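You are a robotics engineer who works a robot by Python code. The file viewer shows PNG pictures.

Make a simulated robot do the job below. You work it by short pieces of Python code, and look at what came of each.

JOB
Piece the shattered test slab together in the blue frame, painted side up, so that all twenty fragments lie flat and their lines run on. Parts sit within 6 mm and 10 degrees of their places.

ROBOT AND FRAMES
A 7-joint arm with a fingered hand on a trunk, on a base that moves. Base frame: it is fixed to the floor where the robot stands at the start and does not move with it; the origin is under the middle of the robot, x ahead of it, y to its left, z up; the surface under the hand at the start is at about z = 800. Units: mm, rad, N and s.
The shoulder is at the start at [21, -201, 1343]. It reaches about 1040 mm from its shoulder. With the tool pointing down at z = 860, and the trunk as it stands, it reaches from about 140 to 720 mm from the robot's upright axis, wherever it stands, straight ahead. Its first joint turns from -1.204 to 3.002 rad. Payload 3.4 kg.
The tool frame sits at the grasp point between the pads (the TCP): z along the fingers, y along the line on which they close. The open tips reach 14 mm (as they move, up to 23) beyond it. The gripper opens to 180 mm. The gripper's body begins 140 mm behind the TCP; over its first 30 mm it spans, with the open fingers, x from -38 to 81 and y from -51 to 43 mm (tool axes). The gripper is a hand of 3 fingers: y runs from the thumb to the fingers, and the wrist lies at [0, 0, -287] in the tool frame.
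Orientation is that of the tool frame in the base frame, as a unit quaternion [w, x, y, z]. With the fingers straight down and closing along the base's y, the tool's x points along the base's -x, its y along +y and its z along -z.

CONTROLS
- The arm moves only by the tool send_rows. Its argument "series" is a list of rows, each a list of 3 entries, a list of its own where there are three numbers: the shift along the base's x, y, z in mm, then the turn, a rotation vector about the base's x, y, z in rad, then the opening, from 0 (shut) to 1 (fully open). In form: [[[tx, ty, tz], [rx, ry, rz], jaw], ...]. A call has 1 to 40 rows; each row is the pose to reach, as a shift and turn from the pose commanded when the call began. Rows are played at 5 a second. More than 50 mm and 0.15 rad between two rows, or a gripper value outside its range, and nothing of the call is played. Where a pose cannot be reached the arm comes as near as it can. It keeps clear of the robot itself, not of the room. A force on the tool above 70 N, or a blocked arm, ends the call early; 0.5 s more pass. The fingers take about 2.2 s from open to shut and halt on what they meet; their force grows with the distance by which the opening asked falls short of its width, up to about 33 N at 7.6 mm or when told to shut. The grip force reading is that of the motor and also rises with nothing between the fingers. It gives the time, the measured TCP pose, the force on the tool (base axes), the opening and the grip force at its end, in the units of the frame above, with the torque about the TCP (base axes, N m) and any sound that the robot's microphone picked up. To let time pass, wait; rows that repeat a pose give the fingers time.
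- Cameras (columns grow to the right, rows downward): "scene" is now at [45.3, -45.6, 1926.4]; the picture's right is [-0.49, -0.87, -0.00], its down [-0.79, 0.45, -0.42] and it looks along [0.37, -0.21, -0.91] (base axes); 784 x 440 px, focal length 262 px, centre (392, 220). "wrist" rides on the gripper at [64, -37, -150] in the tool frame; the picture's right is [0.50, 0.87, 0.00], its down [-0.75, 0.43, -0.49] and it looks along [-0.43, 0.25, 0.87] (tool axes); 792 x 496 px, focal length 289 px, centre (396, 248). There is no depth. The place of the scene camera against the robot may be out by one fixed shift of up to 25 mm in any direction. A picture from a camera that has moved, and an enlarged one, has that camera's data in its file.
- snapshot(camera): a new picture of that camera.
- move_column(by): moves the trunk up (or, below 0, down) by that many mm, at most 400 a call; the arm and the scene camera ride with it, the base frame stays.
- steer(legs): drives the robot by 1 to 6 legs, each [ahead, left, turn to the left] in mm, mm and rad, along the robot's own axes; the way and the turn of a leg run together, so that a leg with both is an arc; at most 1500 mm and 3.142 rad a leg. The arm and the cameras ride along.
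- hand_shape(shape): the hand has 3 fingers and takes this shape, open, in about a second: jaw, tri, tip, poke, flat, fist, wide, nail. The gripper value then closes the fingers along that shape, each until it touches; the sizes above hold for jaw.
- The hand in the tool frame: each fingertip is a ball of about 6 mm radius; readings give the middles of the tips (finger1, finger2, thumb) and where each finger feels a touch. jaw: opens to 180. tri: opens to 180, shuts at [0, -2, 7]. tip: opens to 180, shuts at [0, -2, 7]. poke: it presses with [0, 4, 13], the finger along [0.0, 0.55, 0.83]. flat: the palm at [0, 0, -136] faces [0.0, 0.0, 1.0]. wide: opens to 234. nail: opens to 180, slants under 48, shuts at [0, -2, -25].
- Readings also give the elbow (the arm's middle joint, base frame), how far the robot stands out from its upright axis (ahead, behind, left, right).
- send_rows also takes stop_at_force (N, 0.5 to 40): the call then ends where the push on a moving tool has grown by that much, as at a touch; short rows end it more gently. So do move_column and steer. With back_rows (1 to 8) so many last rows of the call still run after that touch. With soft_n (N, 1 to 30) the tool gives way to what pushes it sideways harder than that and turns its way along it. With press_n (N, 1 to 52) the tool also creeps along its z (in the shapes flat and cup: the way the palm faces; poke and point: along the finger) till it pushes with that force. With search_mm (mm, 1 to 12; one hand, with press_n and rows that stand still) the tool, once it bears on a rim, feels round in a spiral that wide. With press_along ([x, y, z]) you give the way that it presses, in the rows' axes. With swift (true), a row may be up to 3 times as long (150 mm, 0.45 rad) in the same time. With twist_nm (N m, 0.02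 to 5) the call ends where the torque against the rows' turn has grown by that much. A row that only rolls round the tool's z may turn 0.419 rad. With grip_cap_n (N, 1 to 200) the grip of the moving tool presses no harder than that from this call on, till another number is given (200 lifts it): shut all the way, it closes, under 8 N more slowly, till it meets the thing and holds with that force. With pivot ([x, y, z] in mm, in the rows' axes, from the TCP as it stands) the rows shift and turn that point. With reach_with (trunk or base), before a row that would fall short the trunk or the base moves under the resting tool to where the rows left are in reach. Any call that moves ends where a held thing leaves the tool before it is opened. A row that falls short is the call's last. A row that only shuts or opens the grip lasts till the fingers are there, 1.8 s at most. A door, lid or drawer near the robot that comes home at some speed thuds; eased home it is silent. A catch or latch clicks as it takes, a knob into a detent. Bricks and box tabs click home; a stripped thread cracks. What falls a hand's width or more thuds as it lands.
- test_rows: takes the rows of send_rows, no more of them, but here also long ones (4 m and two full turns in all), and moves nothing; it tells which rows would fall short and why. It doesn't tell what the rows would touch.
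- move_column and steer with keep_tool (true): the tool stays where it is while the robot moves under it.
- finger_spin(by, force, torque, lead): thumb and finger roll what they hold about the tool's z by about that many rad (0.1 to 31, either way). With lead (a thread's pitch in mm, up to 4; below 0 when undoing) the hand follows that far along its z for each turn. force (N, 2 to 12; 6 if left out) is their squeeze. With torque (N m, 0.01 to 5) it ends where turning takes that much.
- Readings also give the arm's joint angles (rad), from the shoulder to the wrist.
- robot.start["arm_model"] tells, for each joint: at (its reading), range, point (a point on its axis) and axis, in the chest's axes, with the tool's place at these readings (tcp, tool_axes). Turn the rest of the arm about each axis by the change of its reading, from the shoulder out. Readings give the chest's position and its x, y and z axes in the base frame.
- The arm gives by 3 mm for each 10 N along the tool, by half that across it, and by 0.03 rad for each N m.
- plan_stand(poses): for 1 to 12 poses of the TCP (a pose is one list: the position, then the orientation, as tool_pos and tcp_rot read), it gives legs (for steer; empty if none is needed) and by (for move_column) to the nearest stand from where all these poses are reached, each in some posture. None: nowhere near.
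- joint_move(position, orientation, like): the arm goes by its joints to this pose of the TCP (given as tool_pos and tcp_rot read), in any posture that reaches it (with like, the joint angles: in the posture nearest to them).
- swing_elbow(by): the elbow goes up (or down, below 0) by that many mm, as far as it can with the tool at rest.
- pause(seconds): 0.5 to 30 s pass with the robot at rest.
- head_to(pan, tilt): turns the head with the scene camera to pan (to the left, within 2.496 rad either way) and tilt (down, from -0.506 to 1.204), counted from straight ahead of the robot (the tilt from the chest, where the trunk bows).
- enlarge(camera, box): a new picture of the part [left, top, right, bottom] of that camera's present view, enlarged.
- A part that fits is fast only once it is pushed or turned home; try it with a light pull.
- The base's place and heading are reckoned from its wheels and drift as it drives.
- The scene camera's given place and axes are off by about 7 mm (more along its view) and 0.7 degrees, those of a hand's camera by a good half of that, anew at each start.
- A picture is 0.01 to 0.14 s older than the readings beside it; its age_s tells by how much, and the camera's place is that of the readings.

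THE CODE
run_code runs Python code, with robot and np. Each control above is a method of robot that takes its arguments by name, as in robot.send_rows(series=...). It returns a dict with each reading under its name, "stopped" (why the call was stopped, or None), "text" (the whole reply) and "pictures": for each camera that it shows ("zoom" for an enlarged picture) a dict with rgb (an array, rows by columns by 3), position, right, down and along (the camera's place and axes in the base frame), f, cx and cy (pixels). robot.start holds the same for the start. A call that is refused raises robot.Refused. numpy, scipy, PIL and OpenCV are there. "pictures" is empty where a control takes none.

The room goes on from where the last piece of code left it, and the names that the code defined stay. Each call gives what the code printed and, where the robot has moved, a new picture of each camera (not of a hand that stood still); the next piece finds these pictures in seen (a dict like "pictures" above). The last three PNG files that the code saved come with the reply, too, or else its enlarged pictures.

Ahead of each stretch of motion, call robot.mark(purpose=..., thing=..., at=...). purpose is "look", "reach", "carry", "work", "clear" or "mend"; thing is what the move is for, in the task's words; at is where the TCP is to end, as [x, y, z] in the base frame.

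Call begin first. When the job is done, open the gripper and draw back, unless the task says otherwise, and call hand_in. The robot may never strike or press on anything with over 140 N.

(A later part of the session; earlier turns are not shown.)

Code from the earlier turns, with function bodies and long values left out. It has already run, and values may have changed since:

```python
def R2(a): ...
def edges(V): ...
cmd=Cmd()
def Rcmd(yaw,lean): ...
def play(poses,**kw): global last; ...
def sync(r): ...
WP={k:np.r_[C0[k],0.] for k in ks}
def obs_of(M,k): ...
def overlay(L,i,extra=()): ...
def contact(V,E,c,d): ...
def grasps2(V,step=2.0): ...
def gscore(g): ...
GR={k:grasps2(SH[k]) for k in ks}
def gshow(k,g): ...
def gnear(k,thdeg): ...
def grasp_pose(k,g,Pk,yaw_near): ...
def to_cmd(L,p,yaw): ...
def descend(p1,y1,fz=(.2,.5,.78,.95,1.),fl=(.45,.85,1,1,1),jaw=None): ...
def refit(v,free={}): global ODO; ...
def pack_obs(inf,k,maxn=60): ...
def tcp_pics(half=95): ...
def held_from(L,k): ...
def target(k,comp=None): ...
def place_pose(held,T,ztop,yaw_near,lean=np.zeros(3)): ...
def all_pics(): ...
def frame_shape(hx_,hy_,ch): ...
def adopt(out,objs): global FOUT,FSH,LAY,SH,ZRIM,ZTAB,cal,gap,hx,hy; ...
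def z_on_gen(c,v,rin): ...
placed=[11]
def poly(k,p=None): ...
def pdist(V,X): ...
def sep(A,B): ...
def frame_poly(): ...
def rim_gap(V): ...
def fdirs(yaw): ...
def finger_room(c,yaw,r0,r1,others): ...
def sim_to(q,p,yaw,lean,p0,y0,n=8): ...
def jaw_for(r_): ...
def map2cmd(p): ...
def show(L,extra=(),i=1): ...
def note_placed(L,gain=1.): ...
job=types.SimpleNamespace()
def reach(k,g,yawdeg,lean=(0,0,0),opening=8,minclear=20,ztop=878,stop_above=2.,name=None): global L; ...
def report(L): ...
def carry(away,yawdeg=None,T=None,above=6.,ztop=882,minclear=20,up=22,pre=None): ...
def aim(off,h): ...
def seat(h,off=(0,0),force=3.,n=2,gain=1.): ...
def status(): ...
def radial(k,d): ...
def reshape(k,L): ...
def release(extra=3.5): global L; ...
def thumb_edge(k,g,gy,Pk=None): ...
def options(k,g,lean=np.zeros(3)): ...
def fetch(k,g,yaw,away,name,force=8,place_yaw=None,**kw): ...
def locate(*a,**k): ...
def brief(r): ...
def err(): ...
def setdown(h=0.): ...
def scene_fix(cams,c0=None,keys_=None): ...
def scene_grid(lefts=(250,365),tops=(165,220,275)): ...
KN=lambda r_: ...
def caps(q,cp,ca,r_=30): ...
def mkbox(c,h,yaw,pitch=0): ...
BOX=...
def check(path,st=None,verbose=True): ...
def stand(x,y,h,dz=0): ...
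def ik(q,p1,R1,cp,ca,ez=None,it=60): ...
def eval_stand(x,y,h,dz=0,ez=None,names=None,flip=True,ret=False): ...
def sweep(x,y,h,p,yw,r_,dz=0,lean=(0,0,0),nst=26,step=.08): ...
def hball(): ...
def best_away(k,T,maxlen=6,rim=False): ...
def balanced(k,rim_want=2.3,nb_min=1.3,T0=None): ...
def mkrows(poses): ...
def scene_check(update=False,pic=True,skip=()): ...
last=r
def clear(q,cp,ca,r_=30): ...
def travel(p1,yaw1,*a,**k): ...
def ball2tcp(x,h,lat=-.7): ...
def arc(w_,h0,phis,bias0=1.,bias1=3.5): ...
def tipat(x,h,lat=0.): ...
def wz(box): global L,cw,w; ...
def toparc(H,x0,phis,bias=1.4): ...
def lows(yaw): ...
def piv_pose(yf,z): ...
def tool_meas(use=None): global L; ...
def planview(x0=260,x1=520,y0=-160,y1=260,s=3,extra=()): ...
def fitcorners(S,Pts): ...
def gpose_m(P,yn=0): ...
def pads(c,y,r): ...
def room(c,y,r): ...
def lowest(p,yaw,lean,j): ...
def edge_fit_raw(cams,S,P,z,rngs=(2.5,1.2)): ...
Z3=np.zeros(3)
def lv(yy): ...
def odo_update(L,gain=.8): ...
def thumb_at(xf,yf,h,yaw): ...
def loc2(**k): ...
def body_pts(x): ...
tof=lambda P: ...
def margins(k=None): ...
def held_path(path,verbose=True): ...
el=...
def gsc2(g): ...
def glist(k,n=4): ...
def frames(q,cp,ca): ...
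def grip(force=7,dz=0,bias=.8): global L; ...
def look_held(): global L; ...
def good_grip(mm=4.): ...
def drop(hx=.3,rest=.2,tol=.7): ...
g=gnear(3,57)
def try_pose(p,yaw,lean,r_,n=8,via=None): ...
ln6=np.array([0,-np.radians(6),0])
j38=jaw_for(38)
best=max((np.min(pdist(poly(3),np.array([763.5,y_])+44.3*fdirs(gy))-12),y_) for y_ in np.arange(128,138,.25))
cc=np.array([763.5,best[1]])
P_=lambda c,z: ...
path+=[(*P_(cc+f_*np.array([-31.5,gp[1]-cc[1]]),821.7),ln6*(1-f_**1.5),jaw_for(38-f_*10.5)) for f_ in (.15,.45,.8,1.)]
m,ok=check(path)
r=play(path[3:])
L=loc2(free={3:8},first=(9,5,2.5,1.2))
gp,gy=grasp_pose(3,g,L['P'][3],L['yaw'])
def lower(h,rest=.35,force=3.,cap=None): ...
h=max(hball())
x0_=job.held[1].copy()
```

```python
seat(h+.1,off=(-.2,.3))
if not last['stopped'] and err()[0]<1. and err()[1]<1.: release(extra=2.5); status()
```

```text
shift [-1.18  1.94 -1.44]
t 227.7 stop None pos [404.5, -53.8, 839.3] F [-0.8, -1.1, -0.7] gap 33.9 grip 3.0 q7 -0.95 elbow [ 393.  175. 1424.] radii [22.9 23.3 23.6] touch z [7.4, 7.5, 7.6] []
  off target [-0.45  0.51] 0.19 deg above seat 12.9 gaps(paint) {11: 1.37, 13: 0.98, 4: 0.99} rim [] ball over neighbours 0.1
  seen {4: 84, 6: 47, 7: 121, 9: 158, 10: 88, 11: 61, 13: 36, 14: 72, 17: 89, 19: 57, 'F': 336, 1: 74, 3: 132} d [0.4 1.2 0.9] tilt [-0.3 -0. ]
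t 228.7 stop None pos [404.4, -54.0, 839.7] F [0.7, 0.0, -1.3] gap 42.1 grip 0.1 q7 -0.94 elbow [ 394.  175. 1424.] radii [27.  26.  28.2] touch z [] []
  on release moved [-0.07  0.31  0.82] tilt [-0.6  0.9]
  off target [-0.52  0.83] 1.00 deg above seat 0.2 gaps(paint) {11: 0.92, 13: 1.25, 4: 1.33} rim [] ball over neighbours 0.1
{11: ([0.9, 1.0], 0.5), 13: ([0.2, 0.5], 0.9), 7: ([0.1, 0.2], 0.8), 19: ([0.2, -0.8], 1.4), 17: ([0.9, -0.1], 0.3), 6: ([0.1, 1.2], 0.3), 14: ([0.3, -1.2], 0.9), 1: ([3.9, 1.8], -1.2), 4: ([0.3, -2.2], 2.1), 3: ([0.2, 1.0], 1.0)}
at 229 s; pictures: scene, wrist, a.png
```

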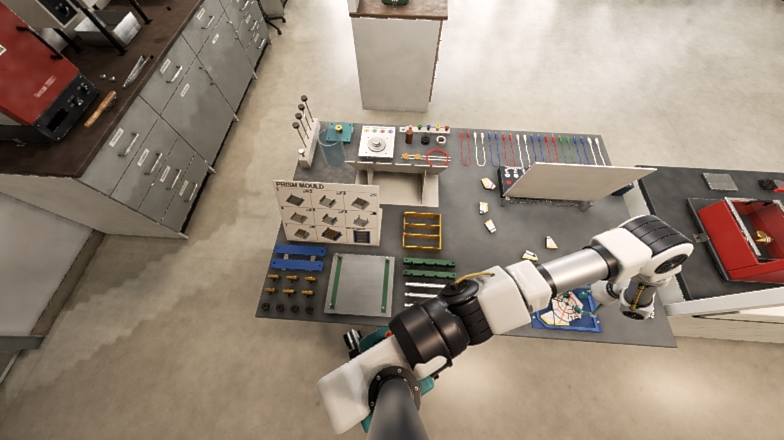

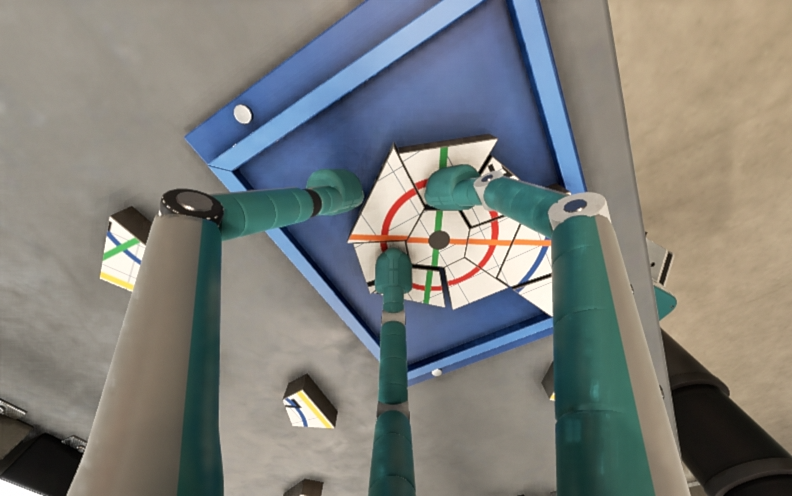

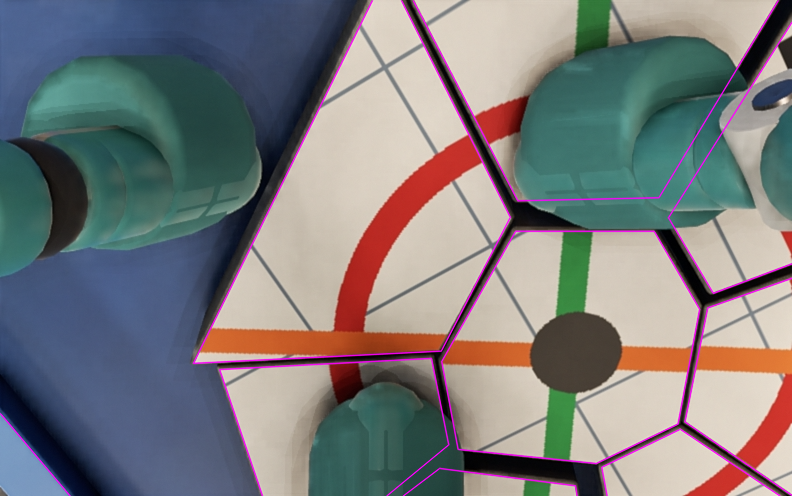

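```python
g=min([x for x in GR[2] if set(x['es'])=={0,4,1}],key=lambda x:abs(x['dev'].sum())); gshow(2,g)
for yd in (-30,90,210):
    gp,gy=grasp_pose(2,g,WP[2],np.radians(yd)); print(np.round(gp),round(np.degrees(gy)),thumb_edge(2,g,gy))
    def leanto(deg,az): return np.radians(deg)*np.array([-np.sin(np.radians(az)),np.cos(np.radians(az)),0])
    if yd==210: continue
    for off,ld,az in (((0,0),8,135),((0,0),10,135),((-6,6),8,135),((-6,6),8,110),((-6,6),8,160),((-40,40),0,0),((-45,55),0,0),((-30,70),0,0),((-60,30),0,0)):
        print('  ',off,ld,az,try_pose(gp+np.r_[off,0],gy,leanto(ld,az),38))
```

```text
2 (0, 4, 1) th 0 r 27.2 mg [17.3 18.4  5.2] dev [  1.  29. -29.] c [ 5.  -0.9] score 31
[800. 284. 822.] -30 [4, 0, 1]
   (0, 0) 8 135 ([(38, 'panel', 'cross'), (58, 'legL', 'm270')], np.float64(0.0), [-1.11, 2.19, -0.52, 1.39, 0.24, 0.32, 1.47])
   (0, 0) 10 135 ([(50, 'panel', 'palm'), (60, 'legL', 'm270')], np.float64(0.0), [-1.11, 2.22, -0.53, 1.45, 0.35, 0.24, 1.39])
   (-6, 6) 8 135 ([(53, 'panel', 'palm'), (67, 'legL', 'm270')], np.float64(0.1), [-1.11, 2.23, -0.54, 1.46, 0.39, 0.28, 1.35])
   (-6, 6) 8 110 ([(18, 'panel', 'cross'), (66, 'legL', 'm270')], np.float64(0.1), [-1.11, 2.14, -0.4, 1.28, -0.22, 0.44, 1.86])
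   (-6, 6) 8 160 ([(48, 'panel', 'palm'), (66, 'legL', 'm270')], np.float64(0.0), [-1.1, 2.24, -0.56, 1.54, 0.81, 0.24, 0.95])
   (-40, 40) 0 0 ([(67, 'panel', 'cross'), (89, 'crate', 'f30')], np.float64(0.0), [-1.11, 2.28, -0.57, 1.53, 0.56, 0.4, 1.22])
   (-45, 55) 0 0 ([(74, 'crate', 'f30'), (84, 'panel', 'cross')], np.float64(0.0), [-1.11, 2.32, -0.57, 1.58, 0.63, 0.37, 1.18])
   (-30, 70) 0 0 ([(60, 'crate', 'f30'), (70, 'panel', 'cross')], np.float64(0.0), [-1.11, 2.27, -0.5, 1.49, 0.36, 0.4, 1.43])
   (-60, 30) 0 0 ([(74, 'panel', 'palm'), (98, 'crate', 'f30')], np.float64(0.0), [-1.09, 2.29, -0.62, 1.61, 0.71, 0.36, 1.06])
[800. 284. 822.] 90 [1, 4, 0]
   (0, 0) 8 135 ([(-8, 'panel', 'cam'), (58, 'legL', 'm30')], np.float64(0.0), [-1.08, 2.13, -0.46, 1.34, -0.03, 0.35, -0.41])
   (0, 0) 10 135 ([(-3, 'panel', 'cam'), (60, 'legL', 'm30')], np.float64(0.0), [-1.09, 2.17, -0.49, 1.39, 0.05, 0.28, -0.46])
   (-6, 6) 8 135 ([(-2, 'panel', 'cam'), (67, 'legL', 'm30')], np.float64(0.0), [-1.07, 2.15, -0.48, 1.38, -0.0, 0.32, -0.43])
   (-6, 6) 8 110 ([(4, 'panel', 'cam'), (66, 'legL', 'm30')], np.float64(0.0), [-1.11, 2.14, -0.4, 1.28, -0.22, 0.44, -0.23])
   (-6, 6) 8 160 ([(-9, 'panel', 'cam'), (66, 'legL', 'm30')], np.float64(0.0), [-1.01, 2.07, -0.47, 1.38, -0.05, 0.3, -0.46])
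   (-40, 40) 0 0 ([(19, 'panel', 'cam'), (89, 'crate', 'f150')], np.float64(0.0), [-1.01, 2.09, -0.44, 1.39, -0.13, 0.45, -0.36])
   (-45, 55) 0 0 ([(35, 'panel', 'cam'), (74, 'crate', 'f150')], np.float64(0.0), [-1.01, 2.13, -0.45, 1.44, -0.08, 0.41, -0.37])
   (-30, 70) 0 0 ([(46, 'panel', 'cam'), (60, 'crate', 'f150')], np.float64(0.0), [-1.07, 2.16, -0.4, 1.4, -0.06, 0.44, -0.35])
   (-60, 30) 0 0 ([(24, 'panel', 'cam'), (98, 'crate', 'f150')], np.float64(0.0), [-0.95, 2.08, -0.51, 1.45, -0.13, 0.4, -0.39])
[800. 284. 822.] 210 [0, 1, 4]
at 229 s; pictures: none, as the robot has not moved
```

```python
def worst_wrist(path):
    c_,h_,R_=BOX['panel']; out=[]
    for p,yaw,lean,j in path:
        W=p+Rcmd(yaw,lean).apply([0,0,-287.]); out.append(int(np.linalg.norm(np.maximum(np.abs((W-c_)@R_)-h_,0))-112))
    return out
job.k=2; job.g=g; job.lean=np.zeros(3); job.name='slab fragment 2'
gp,gy=grasp_pose(2,g,WP[2],np.radians(-30)); ln2=leanto(6.3,150); pc=map2cmd(np.r_[768,322,842.]); j36=jaw_for(36)
VIA=(590,310); path=travel(pc,gy,j36,ln2,ztop=868,up=12)
print([round(lowest(*x)) for x in path],worst_wrist(path)); m,ok=check(path); assert ok and m>20 and min(worst_wrist(path))>15
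robot.mark(purpose='reach',thing=job.name,at=map2cmd(gp).tolist()); r=play(path); print(r['joint angles'])
L=loc2(free={2:3}); print(list(L['P']),L['d'],L['p']); show(L,i=0); WP[2]=L['P'][2].copy()
for off in ((0,0),(-4,4),(-40,40),(-35,55)): print(off,try_pose(gp+np.r_[off,0],gy,ln2 if off[1]<10 else Z3,36,n=1))
```

```text
[828, 837, 842, 846, 849, 851, 853, 853, 852, 851, 848, 844, 839, 834, 828, 823] [286, 285, 280, 266, 245, 222, 199, 174, 148, 120, 95, 74, 57, 42, 33, 30]
check 16 rows {'table': (60, 'm30')} q7 -0.93..0.02 ikerr 0.3 | every row is in reach
t 232.7 stop None pos [767.5, 325.3, 840.4] F [0.4, 0.7, -0.1] gap 59.9 grip 0.0 q7 -0.10 elbow [ 539.  298. 1439.] radii [36.8 35.8 36.8] touch z [] []
[-0.682, 1.99, -0.38, 1.775, 1.634, -0.433, -0.105]
  tool-cmd [-1.9 -8.1  0.2] {2: ([0.3, 0.1, -0.0], 145, 0.06)}
[2, 5, 20] [-8.33821171e-01 -2.39867569e+00  3.48196778e-01 -1.06639615e-03
  4.86076939e-04 -3.37871463e-04] [766.5680442  317.95479605 840.7270318 ]
(0, 0) ([(38, 'panel', 'palm'), (57, 'legL', 'm270')], np.float64(0.2), [-0.87, 1.84, -0.09, 1.54, 1.73, -0.57, -0.35])
(-4, 4) ([(43, 'panel', 'palm'), (62, 'legL', 'm270')], np.float64(0.1), [-0.85, 1.85, -0.12, 1.57, 1.72, -0.56, -0.33])
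(-40, 40) ([(73, 'panel', 'palm'), (89, 'crate', 'f30')], np.float64(0.2), [-0.81, 1.85, -0.11, 1.63, 1.81, -0.64, -0.37])
(-35, 55) ([(75, 'crate', 'f30'), (79, 'stand', 'cross')], np.float64(0.3), [-0.87, 1.86, -0.05, 1.63, 1.8, -0.64, -0.34])
at 233 s; pictures: scene, wrist, a.png
```

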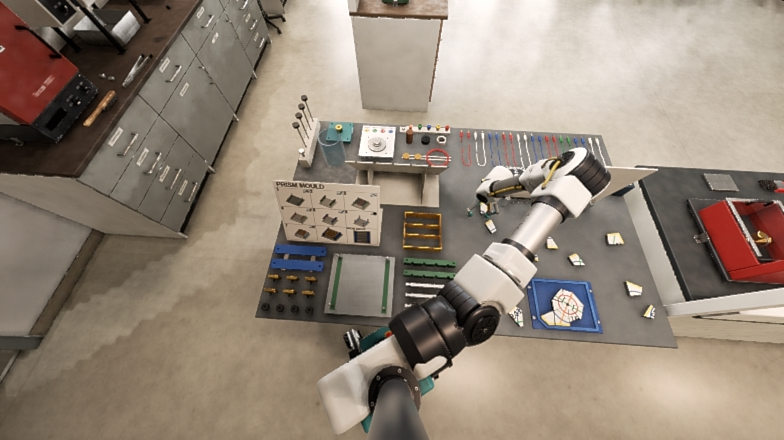

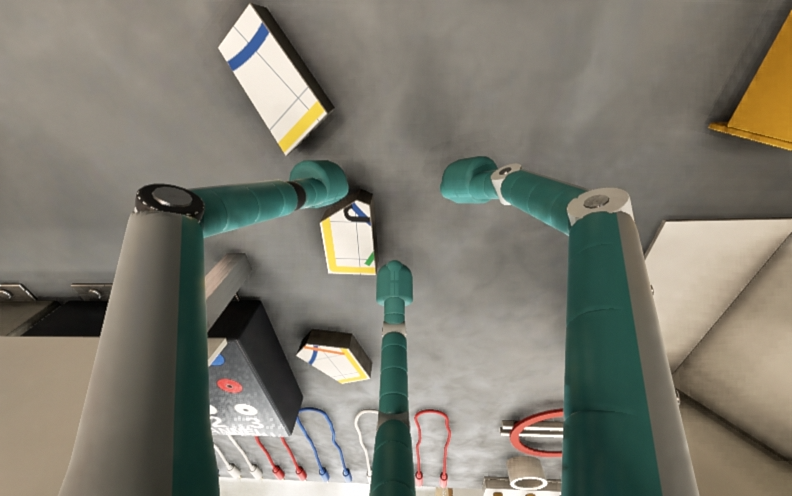

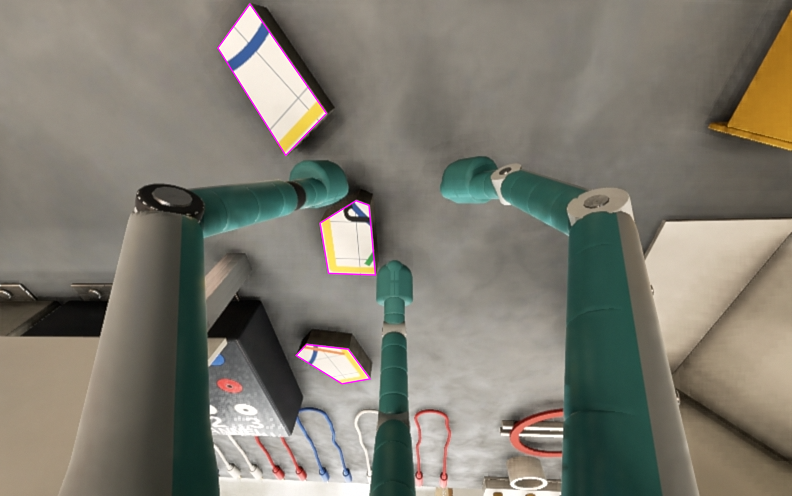

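```python
gp,gy=grasp_pose(2,g,WP[2],L['yaw'])
p1,y1=to_cmd(L,gp+[0,0,2],gy)
for ld in (0,1.5):
    ln=leanto(ld,90)
    path=[(cmd.p+f_*(p1+[0,0,17]-cmd.p),cmd.yaw+f_*(y1-cmd.yaw),ln2+f_*(ln-ln2),j36) for f_ in (.25,.7,1.)]+[(p1+[0,0,z_],y1,ln,j36) for z_ in (8,2,0)]
    print([round(lowest(*x)) for x in path]); check(path)
print(try_pose(gp,gy,Z3,36,n=3))
```

```text
[824, 826, 827, 818, 812, 810]
check 6 rows {'panel': (26, 'palm'), 'legL': (51, 'm270'), 'table': (48, 'm270')} q7 -0.62..-0.27 ikerr 0.2 | every row is in reach
[824, 825, 826, 817, 811, 809]
check 6 rows {'panel': (32, 'palm'), 'legL': (52, 'm270'), 'table': (47, 'm30')} q7 -0.58..-0.26 ikerr 0.2 | every row is in reach
([(23, 'panel', 'palm'), (50, 'legL', 'm270')], np.float64(0.0), [-1.06, 1.81, 0.19, 1.39, 1.95, -0.74, -0.61])
at 233 s; pictures: scene, wrist
```

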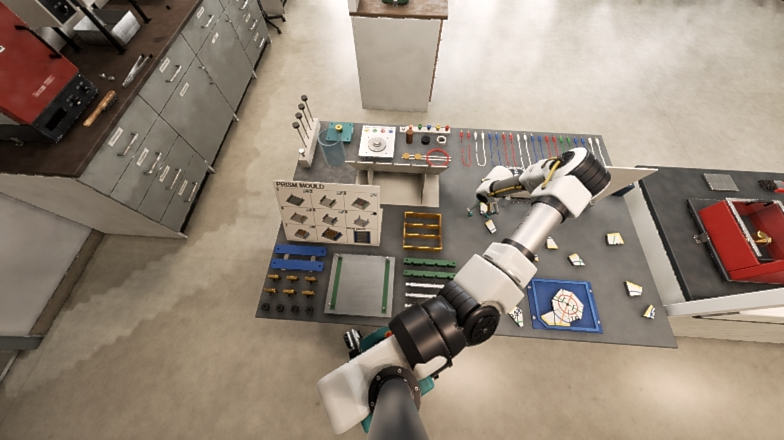

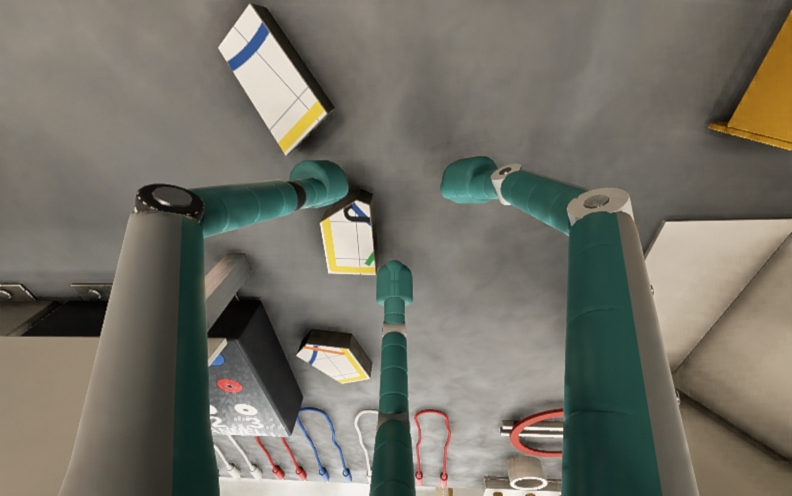

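```python
path=[(cmd.p+f_*(p1+[0,0,17]-cmd.p),cmd.yaw+f_*(y1-cmd.yaw),ln2*(1-f_),j36) for f_ in (.25,.7,1.)]+[(p1+[0,0,z_],y1,Z3,j36) for z_ in (8,2,0)]
r=play(path); print(r['joint angles']); assert not r['stopped']
L=loc2(free={2:3}); gp,gy=grasp_pose(2,g,L['P'][2],L['yaw']); print('to grip',np.round(gp-L['p'],2),'%.1f deg'%np.degrees(gy-L['yaw']))
reshape(2,L); grip(8,dz=.7,bias=0); print(last['fingertips'])
```

```text
t 234.3 stop None pos [804.4, 294.5, 822.1] F [-0.5, 0.2, 0.4] gap 60.5 grip 0.0 q7 -0.60 elbow [ 530.  275. 1372.] radii [36.8 36.9 36.8] touch z [] []
[-0.983, 1.812, 0.119, 1.422, 1.941, -0.737, -0.604]
  tool-cmd [-1.7 -6.6 -0.3] {2: ([-0.0, 0.0, 0.1], 164, 0.14)}
to grip [-0.43 -1.72 -1.5 ] -0.3 deg
reshape 2 [[-0.02, 0.0], [0.04, 0.05], [-0.08, 0.06], [-0.05, -0.05], [-0.03, -0.03]]
t 236.6 stop None pos [800.8, 291.8, 823.2] F [0.3, -0.7, -0.4] gap 38.4 grip 6.1 q7 -0.60 elbow [ 527.  270. 1370.] radii [24.8 25.1 25.1] touch z [7.0, 7.2, 6.8] []
  tool-cmd [-3.8 -7.8 -0.1] {2: ([-3.2, -1.0, -0.0], 112, 0.11)}
held [ 5.87 -2.17  2.66] depth 4.5
contacts (edge, margin, off face) [(4, 24.2, -0.2), (0, 16.3, 0.8), (1, 10.7, -0.1)]
[[21.2, 12.9, 7.0], [-21.8, 12.5, 6.7], [0.0, -25.1, 6.9]]
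at 237 s; pictures: scene, wrist, a.png
```

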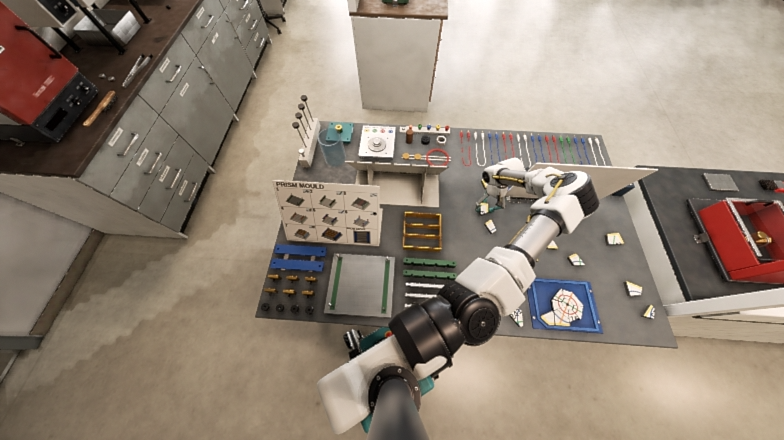

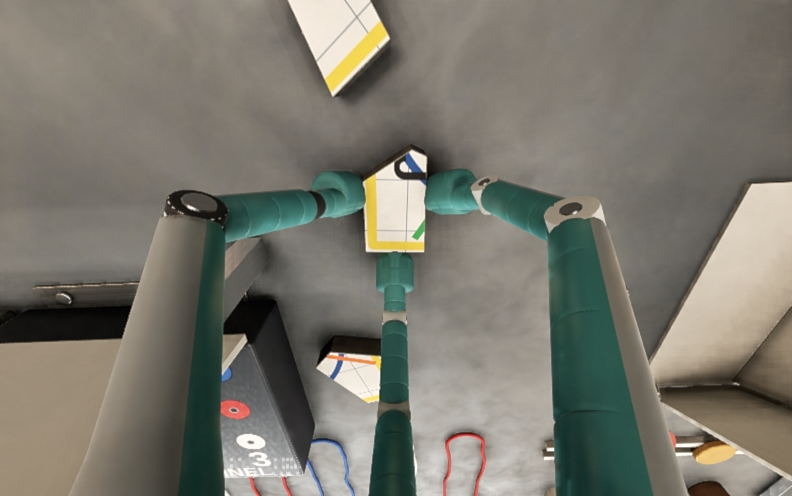

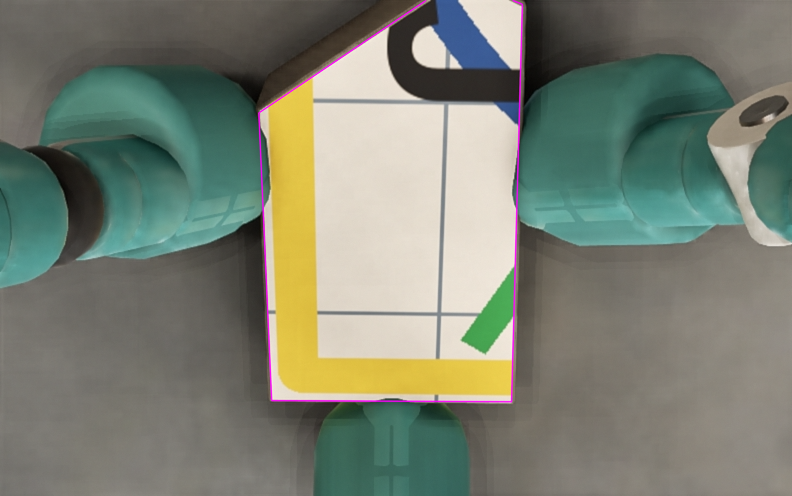

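```python
T=target(2,1.)+[-.2,-.3,0]
for o in ((0,0),(1.5,.6),(1.5,-4),(1.5,-5)): V=poly(2,T+np.r_[o,0]); print(o,round(sep(V,poly(4)),2),round(sep(V,poly(19)),2),np.round(rim_gap(V)[rim_gap(V)<9],2))
def pre(pc,py):
    global VIA
    VIA=(600,300); return travel(pc,py,ztop=862,up=24)
path=pre(map2cmd(np.array([335,-93,850.])),cmd.yaw-np.radians(86)); print(worst_wrist(path)); check(path)
assert good_grip()
carry((1.5,-4.5),yawdeg=np.degrees(cmd.yaw)-86,T=T,above=5.,minclear=15,pre=pre); print(last['joint angles']); margins(); print(hball())
```

```text
(0, 0) -0.85 8.54 [1.02 1.25]
(1.5, 0.6) -1.9 7.52 [1.56 2.77]
(1.5, -4) 2.46 11.91 [-3.04  2.57]
(1.5, -5) 3.4 12.87 [-4.04  2.53]
[-33, -33, -32, -27, -9, 17, 48, 83, 119, 153, 186, 217, 248, 277, 306, 333, 350, 356]
check 18 rows {'panel': (25, 'palm'), 'legL': (57, 'm270'), 'table': (54, 'm150')} q7 -0.61..-0.16 ikerr 0.3 | every row is in reach
check 19 rows {'panel': (25, 'palm'), 'legL': (57, 'm270'), 'table': (54, 'm150')} q7 -0.61..-0.18 ikerr 0.3 | every row is in reach
t 241.8 stop None pos [327.8, -108.0, 850.1] F [0.5, -0.7, -1.2] gap 38.4 grip 7.8 q7 -0.37 elbow [ 232.  138. 1408.] radii [24.7 24.3 25.1] touch z [6.2, 6.8, 6.7] []
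  off target [-0.26 -3.71] 0.24 deg above seat 21.7 gaps(paint) {19: 11.73, 4: 2.29} rim [-2.75  0.78] ball over neighbours 10.9
  seen {3: 132, 4: 123, 10: 66, 11: 106, 12: 112, 13: 111, 14: 46, 15: 126, 16: 131, 17: 60, 19: 102, 'F': 147, 1: 49, 2: 104} d [-0.3  0.   0.1] tilt [-0.1  0.5]
[1.21, 2.279, -2.393, 1.323, 2.361, -0.66, -0.374]
contacts (edge, margin, off face) [(4, 24.9, 0.4), (0, 17.1, 1.1), (1, 10.4, 0.3)]
[np.float64(10.622021009666469), np.float64(1.258429356969259), np.float64(1.3148858546774136)]
at 242 s; pictures: scene, wrist, a.png
```

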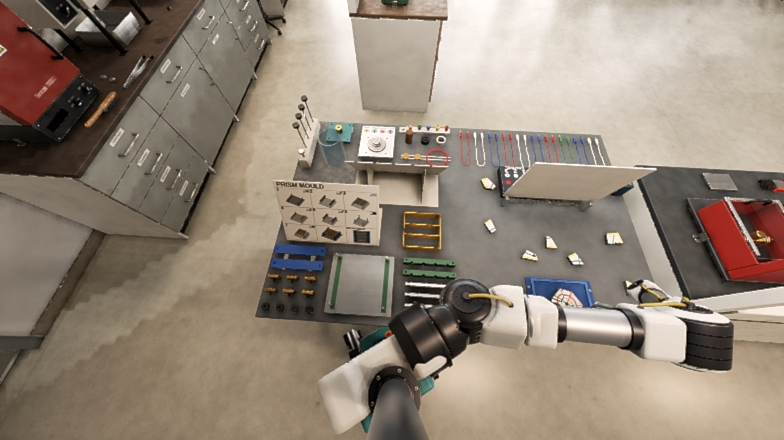

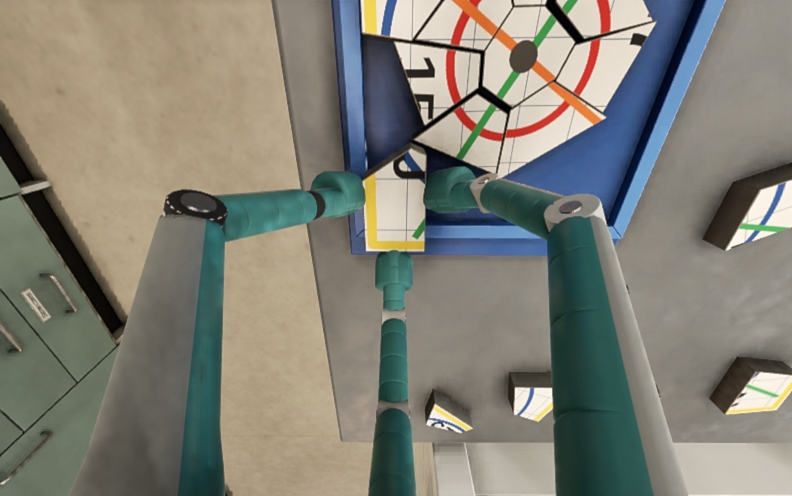

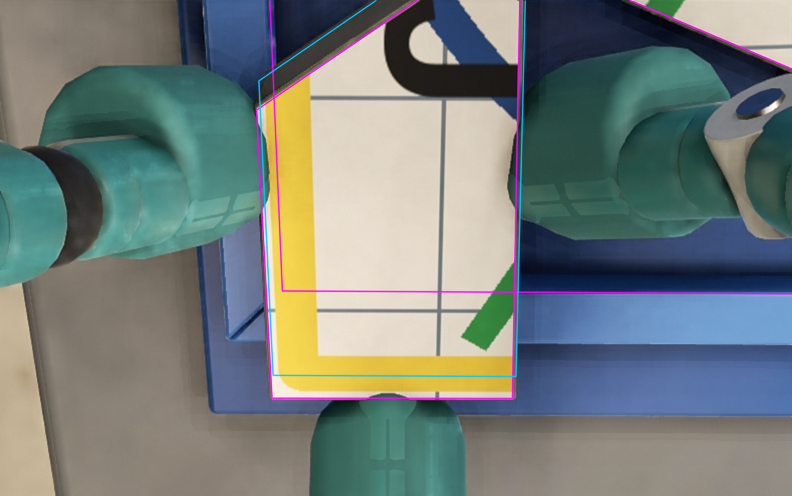

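```python
def moveheld(seq,force=3.,cap=None,look=True):
    path=[(*aim(np.array(o,float),h_),cmd.lean,cmd.jaw) for o,h_ in seq]; kw={} if cap is None else dict(grip_cap_n=cap)
    r=play(path,stop_at_force=force,**kw)
    if r['stopped']: print(r['text']); sync(r)
    if look: look_held()
def padroom(extra=0):
    out=[]
    for t in np.array(last['fingertips']):
        n_=np.linalg.norm(t[:2]); P=(L['p']+L['R']@np.r_[t[:2]*(n_+6+extra)/n_,7.])[:2]
        out.append(min([(99,0)]+[(round(float(pdist(poly(j),P[None]).min()-12),1),j) for j in placed]))
    print('  pad room',out); return out
moveheld([((.8,-4.),19),((.8,-4.),15),((.8,-3.),12.5),((1.,-1.),12.3),((1.,.7),12.3)])
padroom(); status()
```

```text
t 243.1 stop None pos [331.1, -103.1, 840.5] F [0.5, -1.0, -0.2] gap 38.4 grip 8.2 q7 -0.32 elbow [ 220.  136. 1400.] radii [24.7 24.3 25.1] touch z [6.0, 7.0, 7.1] []
  off target [ 2.26 -0.41] 0.26 deg above seat 12.5 gaps(paint) {19: 7.76, 4: 0.71} rim [0.43 3.44] ball over neighbours 1.7
  seen {3: 116, 4: 93, 10: 56, 11: 105, 12: 71, 13: 111, 14: 52, 15: 121, 16: 131, 17: 63, 19: 103, 'F': 149, 1: 53, 2: 105} d [ 0.3 -0.2 -0.9] tilt [-0.2  0.4]
  pad room [(3.7, 4), (56.7, 4), (31.9, 4)]
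{11: ([1.2, 0.4], 0.6), 13: ([0.4, -0.1], 0.9), 7: ([0.1, 0.2], 0.8), 19: ([0.4, -1.4], 1.3), 17: ([1.2, -0.6], 0.3), 6: ([0.1, 1.2], 0.3), 14: ([0.3, -1.8], 0.8), 1: ([4.1, 1.4], -1.3), 4: ([0.9, -1.5], -0.9), 3: ([0.5, 0.3], 1.0)}
at 243 s; pictures: scene, wrist, a.png
```

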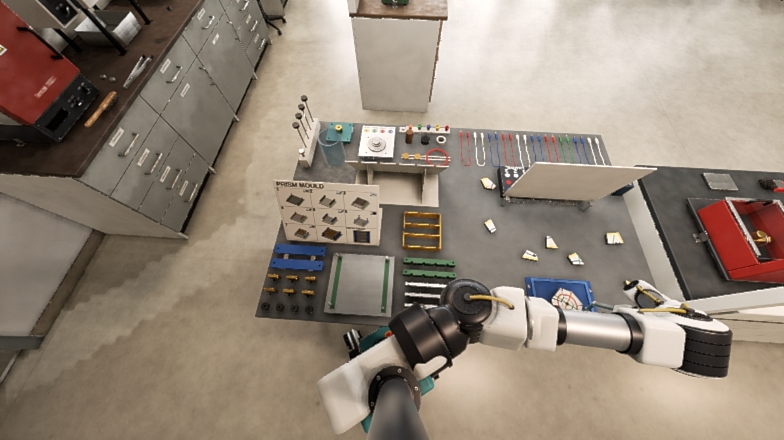

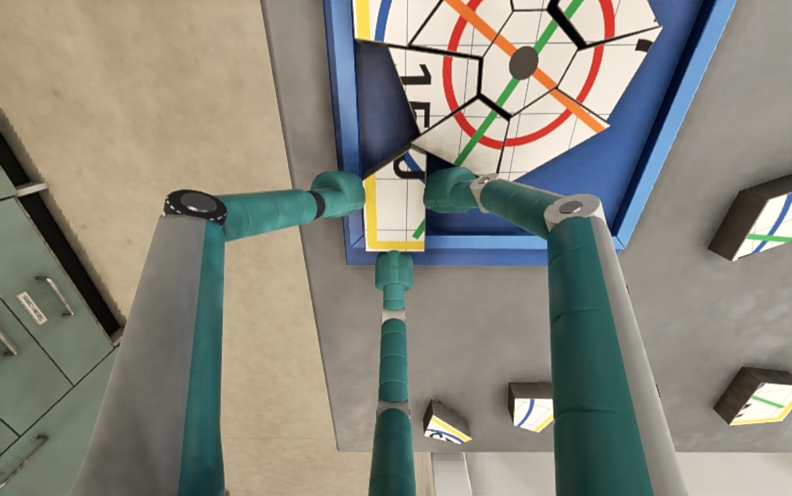

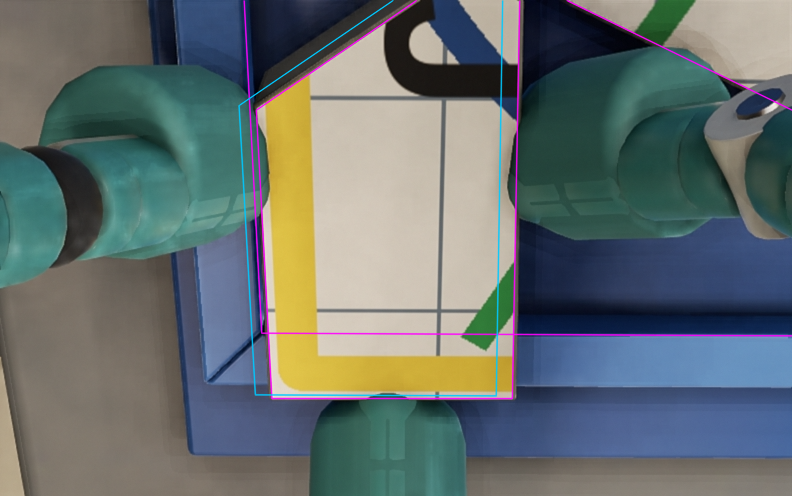

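```python
moveheld([((1.3,.9),12.)]); padroom()
rg=rim_gap(poly(2,L['P'][2]))
if rg.min()>1.3 and not last['stopped']:
    o=(L['P'][2]-job.T)[:2]
    moveheld([(o,9.),(o,5.),(o*.6,2.),(o*.25,1.)],cap=4); padroom(); padroom(2.5)
```

```text
t 243.9 stop None pos [329.9, -102.4, 839.4] F [-0.1, 0.0, 0.9] gap 39.6 grip 7.8 q7 -0.31 elbow [ 222.  135. 1400.] radii [23.6 24.2 25.1] touch z [7.5, 6.2, 6.8] []
  off target [0.64 1.44] -0.47 deg above seat 11.6 gaps(paint) {19: 6.86, 4: 0.74} rim [2.34 1.73] ball over neighbours 0.7
  seen {3: 119, 4: 94, 10: 62, 11: 108, 12: 64, 13: 111, 14: 55, 15: 109, 16: 131, 17: 67, 19: 103, 'F': 158, 1: 55, 2: 107} d [ 1.   0.5 -0.2] tilt [-0.3  0.4]
  pad room [(3.4, 4), (56.1, 4), (32.5, 4)]
t 245.3 stop None pos [330.6, -103.9, 828.6] F [-0.3, -0.1, -0.8] gap 39.9 grip 3.6 q7 -0.32 elbow [ 221.  133. 1389.] radii [25.4 24.8 26.4] touch z [7.2, 6.4, 7.1] []
  off target [0.96 0.46] 0.75 deg above seat 0.7 gaps(paint) {19: 7.8, 4: 2.28} rim [1.21 2.04] ball over neighbours -10.2
  seen {3: 114, 4: 95, 10: 47, 11: 108, 12: 68, 13: 111, 14: 47, 15: 108, 16: 131, 17: 59, 19: 104, 'F': 167, 1: 49, 2: 112} d [ 0.2  0.7 -0.8] tilt [0.  0.5]
  pad room [(3.4, 4), (58.6, 4), (34.6, 4)]
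  pad room [(1.2, 4), (60.8, 4), (35.8, 4)]
at 245 s; pictures: scene, wrist, a.png
```

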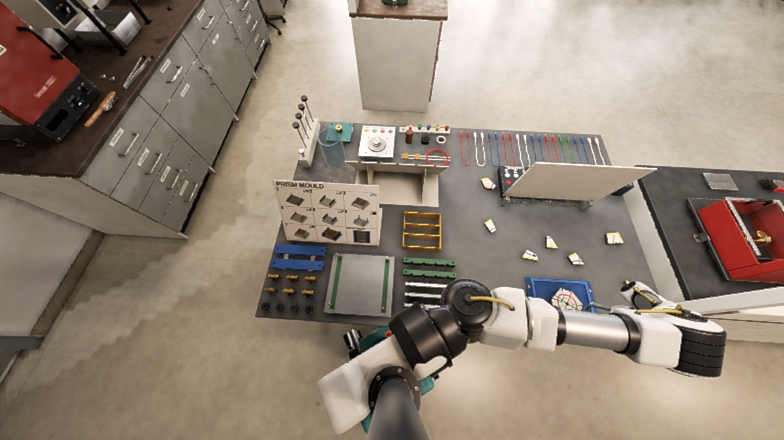

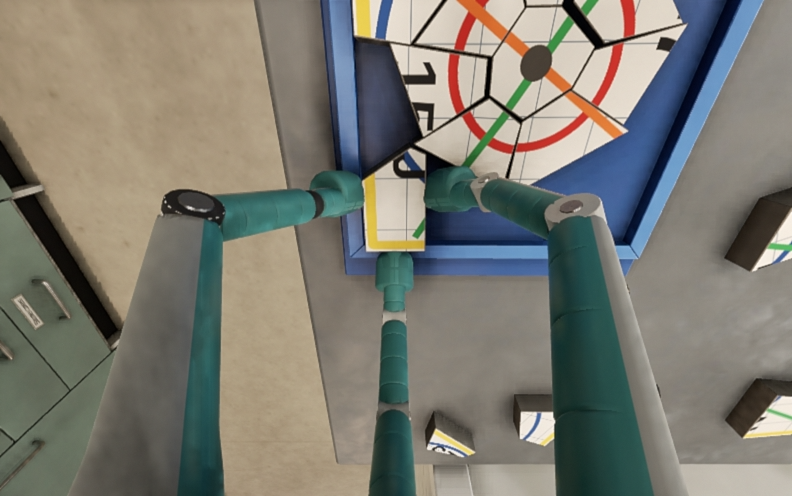

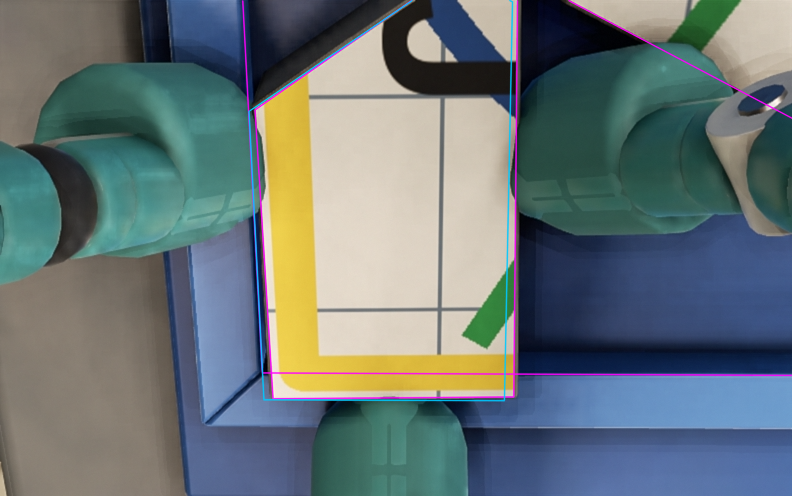

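```python
moveheld([((-.2,-.2),.3)])
if err()[0]<.9: release(extra=1.8); status()
```

```text
t 245.8 stop None pos [328.7, -104.4, 828.8] F [-0.5, 0.6, -1.1] gap 39.5 grip 3.9 q7 -0.32 elbow [ 220.  136. 1389.] radii [25.4 24.9 25.1] touch z [7.5, 7.4, 6.6] []
  off target [0.46 0.13] 0.01 deg above seat 1.3 gaps(paint) {19: 8.29, 4: 2.81} rim [1.13 1.71] ball over neighbours -9.6
  seen {3: 118, 4: 101, 10: 42, 11: 111, 12: 71, 13: 111, 14: 48, 15: 103, 16: 131, 17: 59, 19: 105, 'F': 172, 1: 48, 2: 113} d [-0.4  1.1 -0.1] tilt [-0. -0.]
t 247.0 stop None pos [329.2, -104.3, 828.5] F [0.1, -0.3, -0.2] gap 47.2 grip 0.1 q7 -0.32 elbow [ 220.  135. 1388.] radii [30.5 28.6 30. ] touch z [] []
  on release moved [-0.77  0.12 -0.19] tilt [-0.2 -0.1]
  off target [-0.31  0.25] -0.18 deg above seat 0.2 gaps(paint) {19: 8.42, 4: 3.01} rim [1.27 0.86] ball over neighbours -10.2
{11: ([1.2, 0.4], 0.6), 13: ([0.5, 0.0], 0.7), 7: ([0.1, 0.2], 0.8), 19: ([-0.1, -0.7], 0.4), 17: ([1.2, -0.5], 0.4), 6: ([0.1, 1.2], 0.3), 14: ([0.3, -1.5], 0.6), 1: ([4.1, 1.4], -1.4), 4: ([1.2, -0.2], -2.5), 3: ([1.1, 0.4], 0.5), 2: ([-0.5, -0.1], -0.2)}
at 247 s; pictures: scene, wrist, a.png
```

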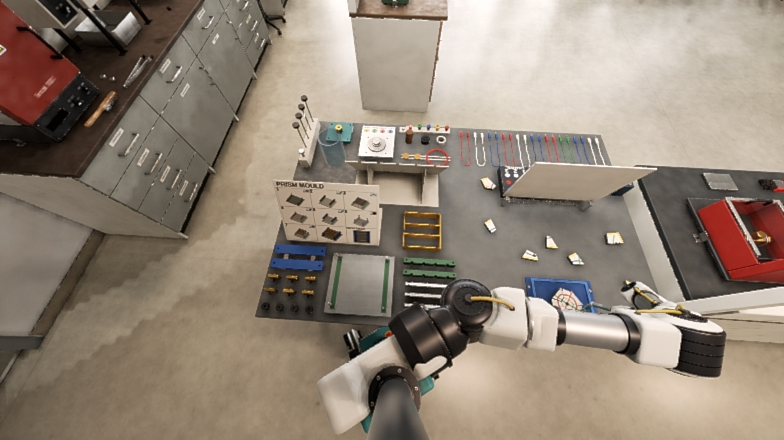

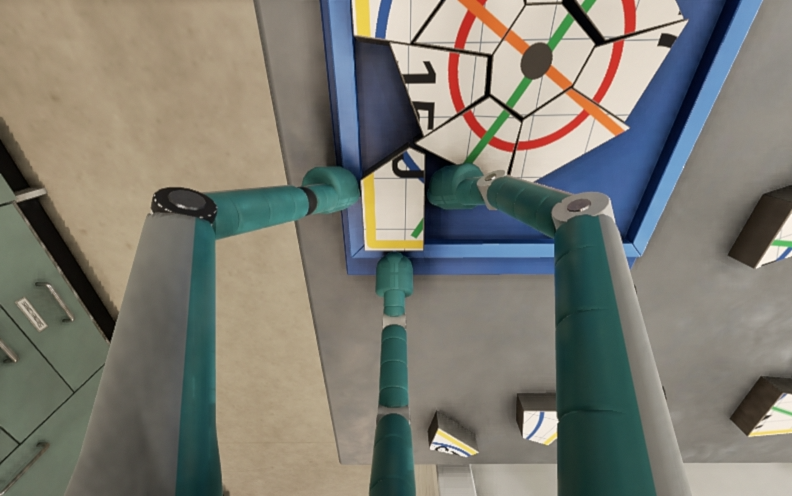

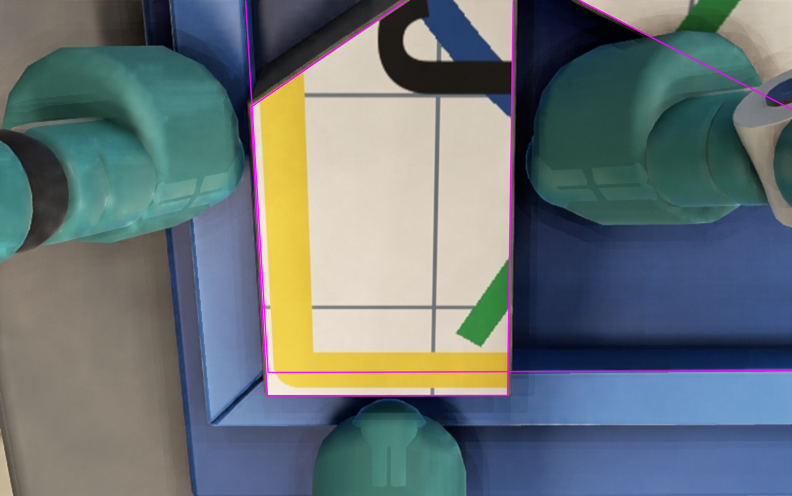

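```python
def place_room(k,g,T=None,extra=2.5):
    T=target(k,1.) if T is None else T; c=T[:2]+R2(T[2])@g['c']; y=g['th']+T[2]-np.radians(30); out=[]
    for d in fdirs(y):
        X=c+np.array([g['r']+4.5,g['r']+6+extra])[:,None]*d
        out.append((contact(poly(k,T),edges(poly(k,T)),c,d)[3],)+min((round(float(pdist(poly(j),X).min()-12),1),j) for j in placed))
    return out
for th_ in (70,74,78,81,84,88,100,105,111):
    g=gnear(20,th_); gshow(20,g); print('     ',place_room(20,g))
g=gnear(20,81); gp,gy=grasp_pose(20,g,WP[20],np.radians(-69)); print(gp,np.degrees(gy))
VIA=(640,400); path=travel(map2cmd(gp+[0,0,20]),gy,jaw_for(39),Z3,ztop=868,up=22); path+=[(map2cmd(gp),gy,Z3,jaw_for(39))]
check(path); print(robot.test_rows(series=mkrows(path))['text'])
```

```text
20 (4, 3, 1) th 70 r 31.2 mg [ 7.3 17.2 24.5] dev [-40.  17.  -1.] c [-1.2  6.2] score 45
      [(3, 12.7, 3), (4, 63.4, 3), (1, 20.2, 3)]
20 (4, 3, 1) th 74 r 30.8 mg [11.6 16.6 24.3] dev [-36.  21.   3.] c [-2.7  4.3] score 39
      [(3, 8.9, 3), (4, 60.0, 3), (1, 20.5, 3)]
20 (4, 3, 1) th 78 r 30.5 mg [15.9 12.3 24. ] dev [-32.  25.   7.] c [-4.2  2.4] score 34
      [(3, 5.3, 3), (4, 56.8, 3), (1, 20.9, 3)]
20 (4, 3, 1) th 81 r 30.5 mg [19.   9.1 23.9] dev [-29.  28.  10.] c [-5.2  1.1] score 32
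      [(3, 2.9, 3), (4, 54.5, 3), (1, 21.2, 3)]
20 (4, 3, 1) th 84 r 30.5 mg [22.2  5.9 23.7] dev [-26.  31.  13.] c [-6.3 -0.3] score 35
      [(3, 0.6, 13), (4, 52.2, 3), (1, 21.4, 3)]
20 (4, 3, 1) th 88 r 30.7 mg [22.9  1.6 23.5] dev [-22.  35.  17.] c [-7.8 -2.2] score 45
      [(3, -3.8, 13), (4, 49.3, 3), (1, 21.5, 3)]
20 (4, -4, 1) th 100 r 31.8 mg [13.5  0.  19.2] dev [-10.   0.  29.] c [-8.8 -5.9] score 42
      [(-4, -15.1, 13), (4, 43.5, 3), (1, 25.5, 3)]
20 (4, 2, 1) th 105 r 32.2 mg [11.7  2.1 15.1] dev [-5. -7. 34.] c [-7.1 -6.3] score 44
      [(2, -15.6, 13), (4, 42.6, 3), (1, 29.4, 3)]
20 (4, 2, 1) th 111 r 33.1 mg [9.8 8.1 9.7] dev [ 1. -1. 40.] c [-4.7 -6.5] score 48
      [(2, -14.6, 3), (4, 41.6, 3), (1, 34.5, 3)]
[929.82494411 258.20342962 821.82046287] -69.1303446730795
check 23 rows {'panel': (11, 'f150'), 'legL': (40, 'm270'), 'tbox': (36, 'm150'), 'table': (50, 'm30')} q7 -0.41..0.64 ikerr 25.7 | would fall short: row 21, 22, 23 (row 21: the arm is stretched; short by 7.0 mm and 0.0 rad; the last pose is in reach with the trunk moved by -100.0 mm; with reach_with the robot looks for a place from which the rows are in reach)
would fall short: row 21, 22, 23 (row 21: the arm is stretched; short by 7.0 mm and 0.0 rad; the last pose is in reach with the trunk moved by -100.0 mm; with reach_with the robot looks for a place from which the rows are in reach)
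fingertips at the last pose, as now bent (base frame): [[934.0, 293.0, 813.0], [951.0, 245.0, 814.0], [901.0, 253.0, 814.0]]
at 247 s; pictures: scene, wrist
```

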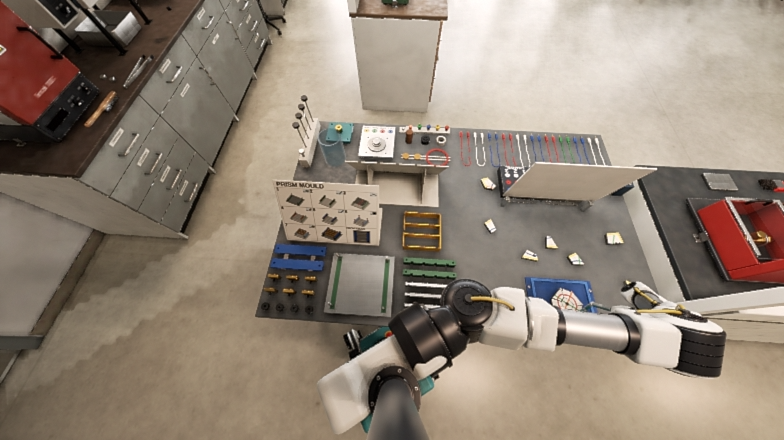

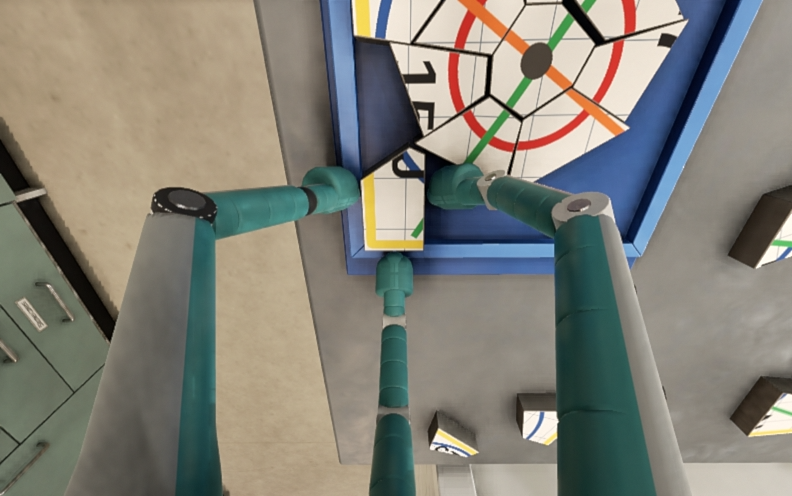

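```python
g=gnear(20,80); job.k=20; job.g=g; job.lean=np.zeros(3); job.name='slab fragment 20'
gp,gy=grasp_pose(20,g,WP[20],np.radians(-69)); wp_=map2cmd(np.array([850,365,852.]))
VIA=(580,350); path=travel(wp_,gy,jaw_for(39),Z3,ztop=868,up=22)
print(worst_wrist(path)); m,ok=check(path); assert ok and m>25 and min(worst_wrist(path))>20
robot.mark(purpose='reach',thing=job.name,at=map2cmd(gp).tolist()); r=play(path); print(r['joint angles'])
cp_,ca_=np.array(r['chest position'])-[0,0,110],np.array(r['chest axes']); qq=np.array(r['joint angles'])
for f_ in np.linspace(0,1,6): qq,er,el=ik(qq,cmd.p,Rcmd(cmd.yaw,Z3).as_matrix(),np.array(r['chest position'])-[0,0,110*f_],ca_)
print(np.round(qq,2),el,clear(qq,cp_,ca_,39))
```

```text
[366, 365, 361, 348, 327, 302, 276, 249, 221, 192, 161, 129, 99, 72, 51, 37, 31, 34, 41, 48, 51]
check 21 rows {'panel': (74, 'f150'), 'stand': (22, 'cross'), 'table': (59, 'm150')} q7 -0.30..0.63 ikerr 20.8 | every row is in reach
Traceback (most recent call last):
  File "code143", line 4, in <module>
    print(worst_wrist(path)); m,ok=check(path); assert ok and m>25 and min(worst_wrist(path))>20
                                                       ^^^^^^^^^^^^^^^^^^^^^^^^^^^^^^^^^^^^^^^^^
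AssertionError
at 247 s; pictures: scene, wrist
```

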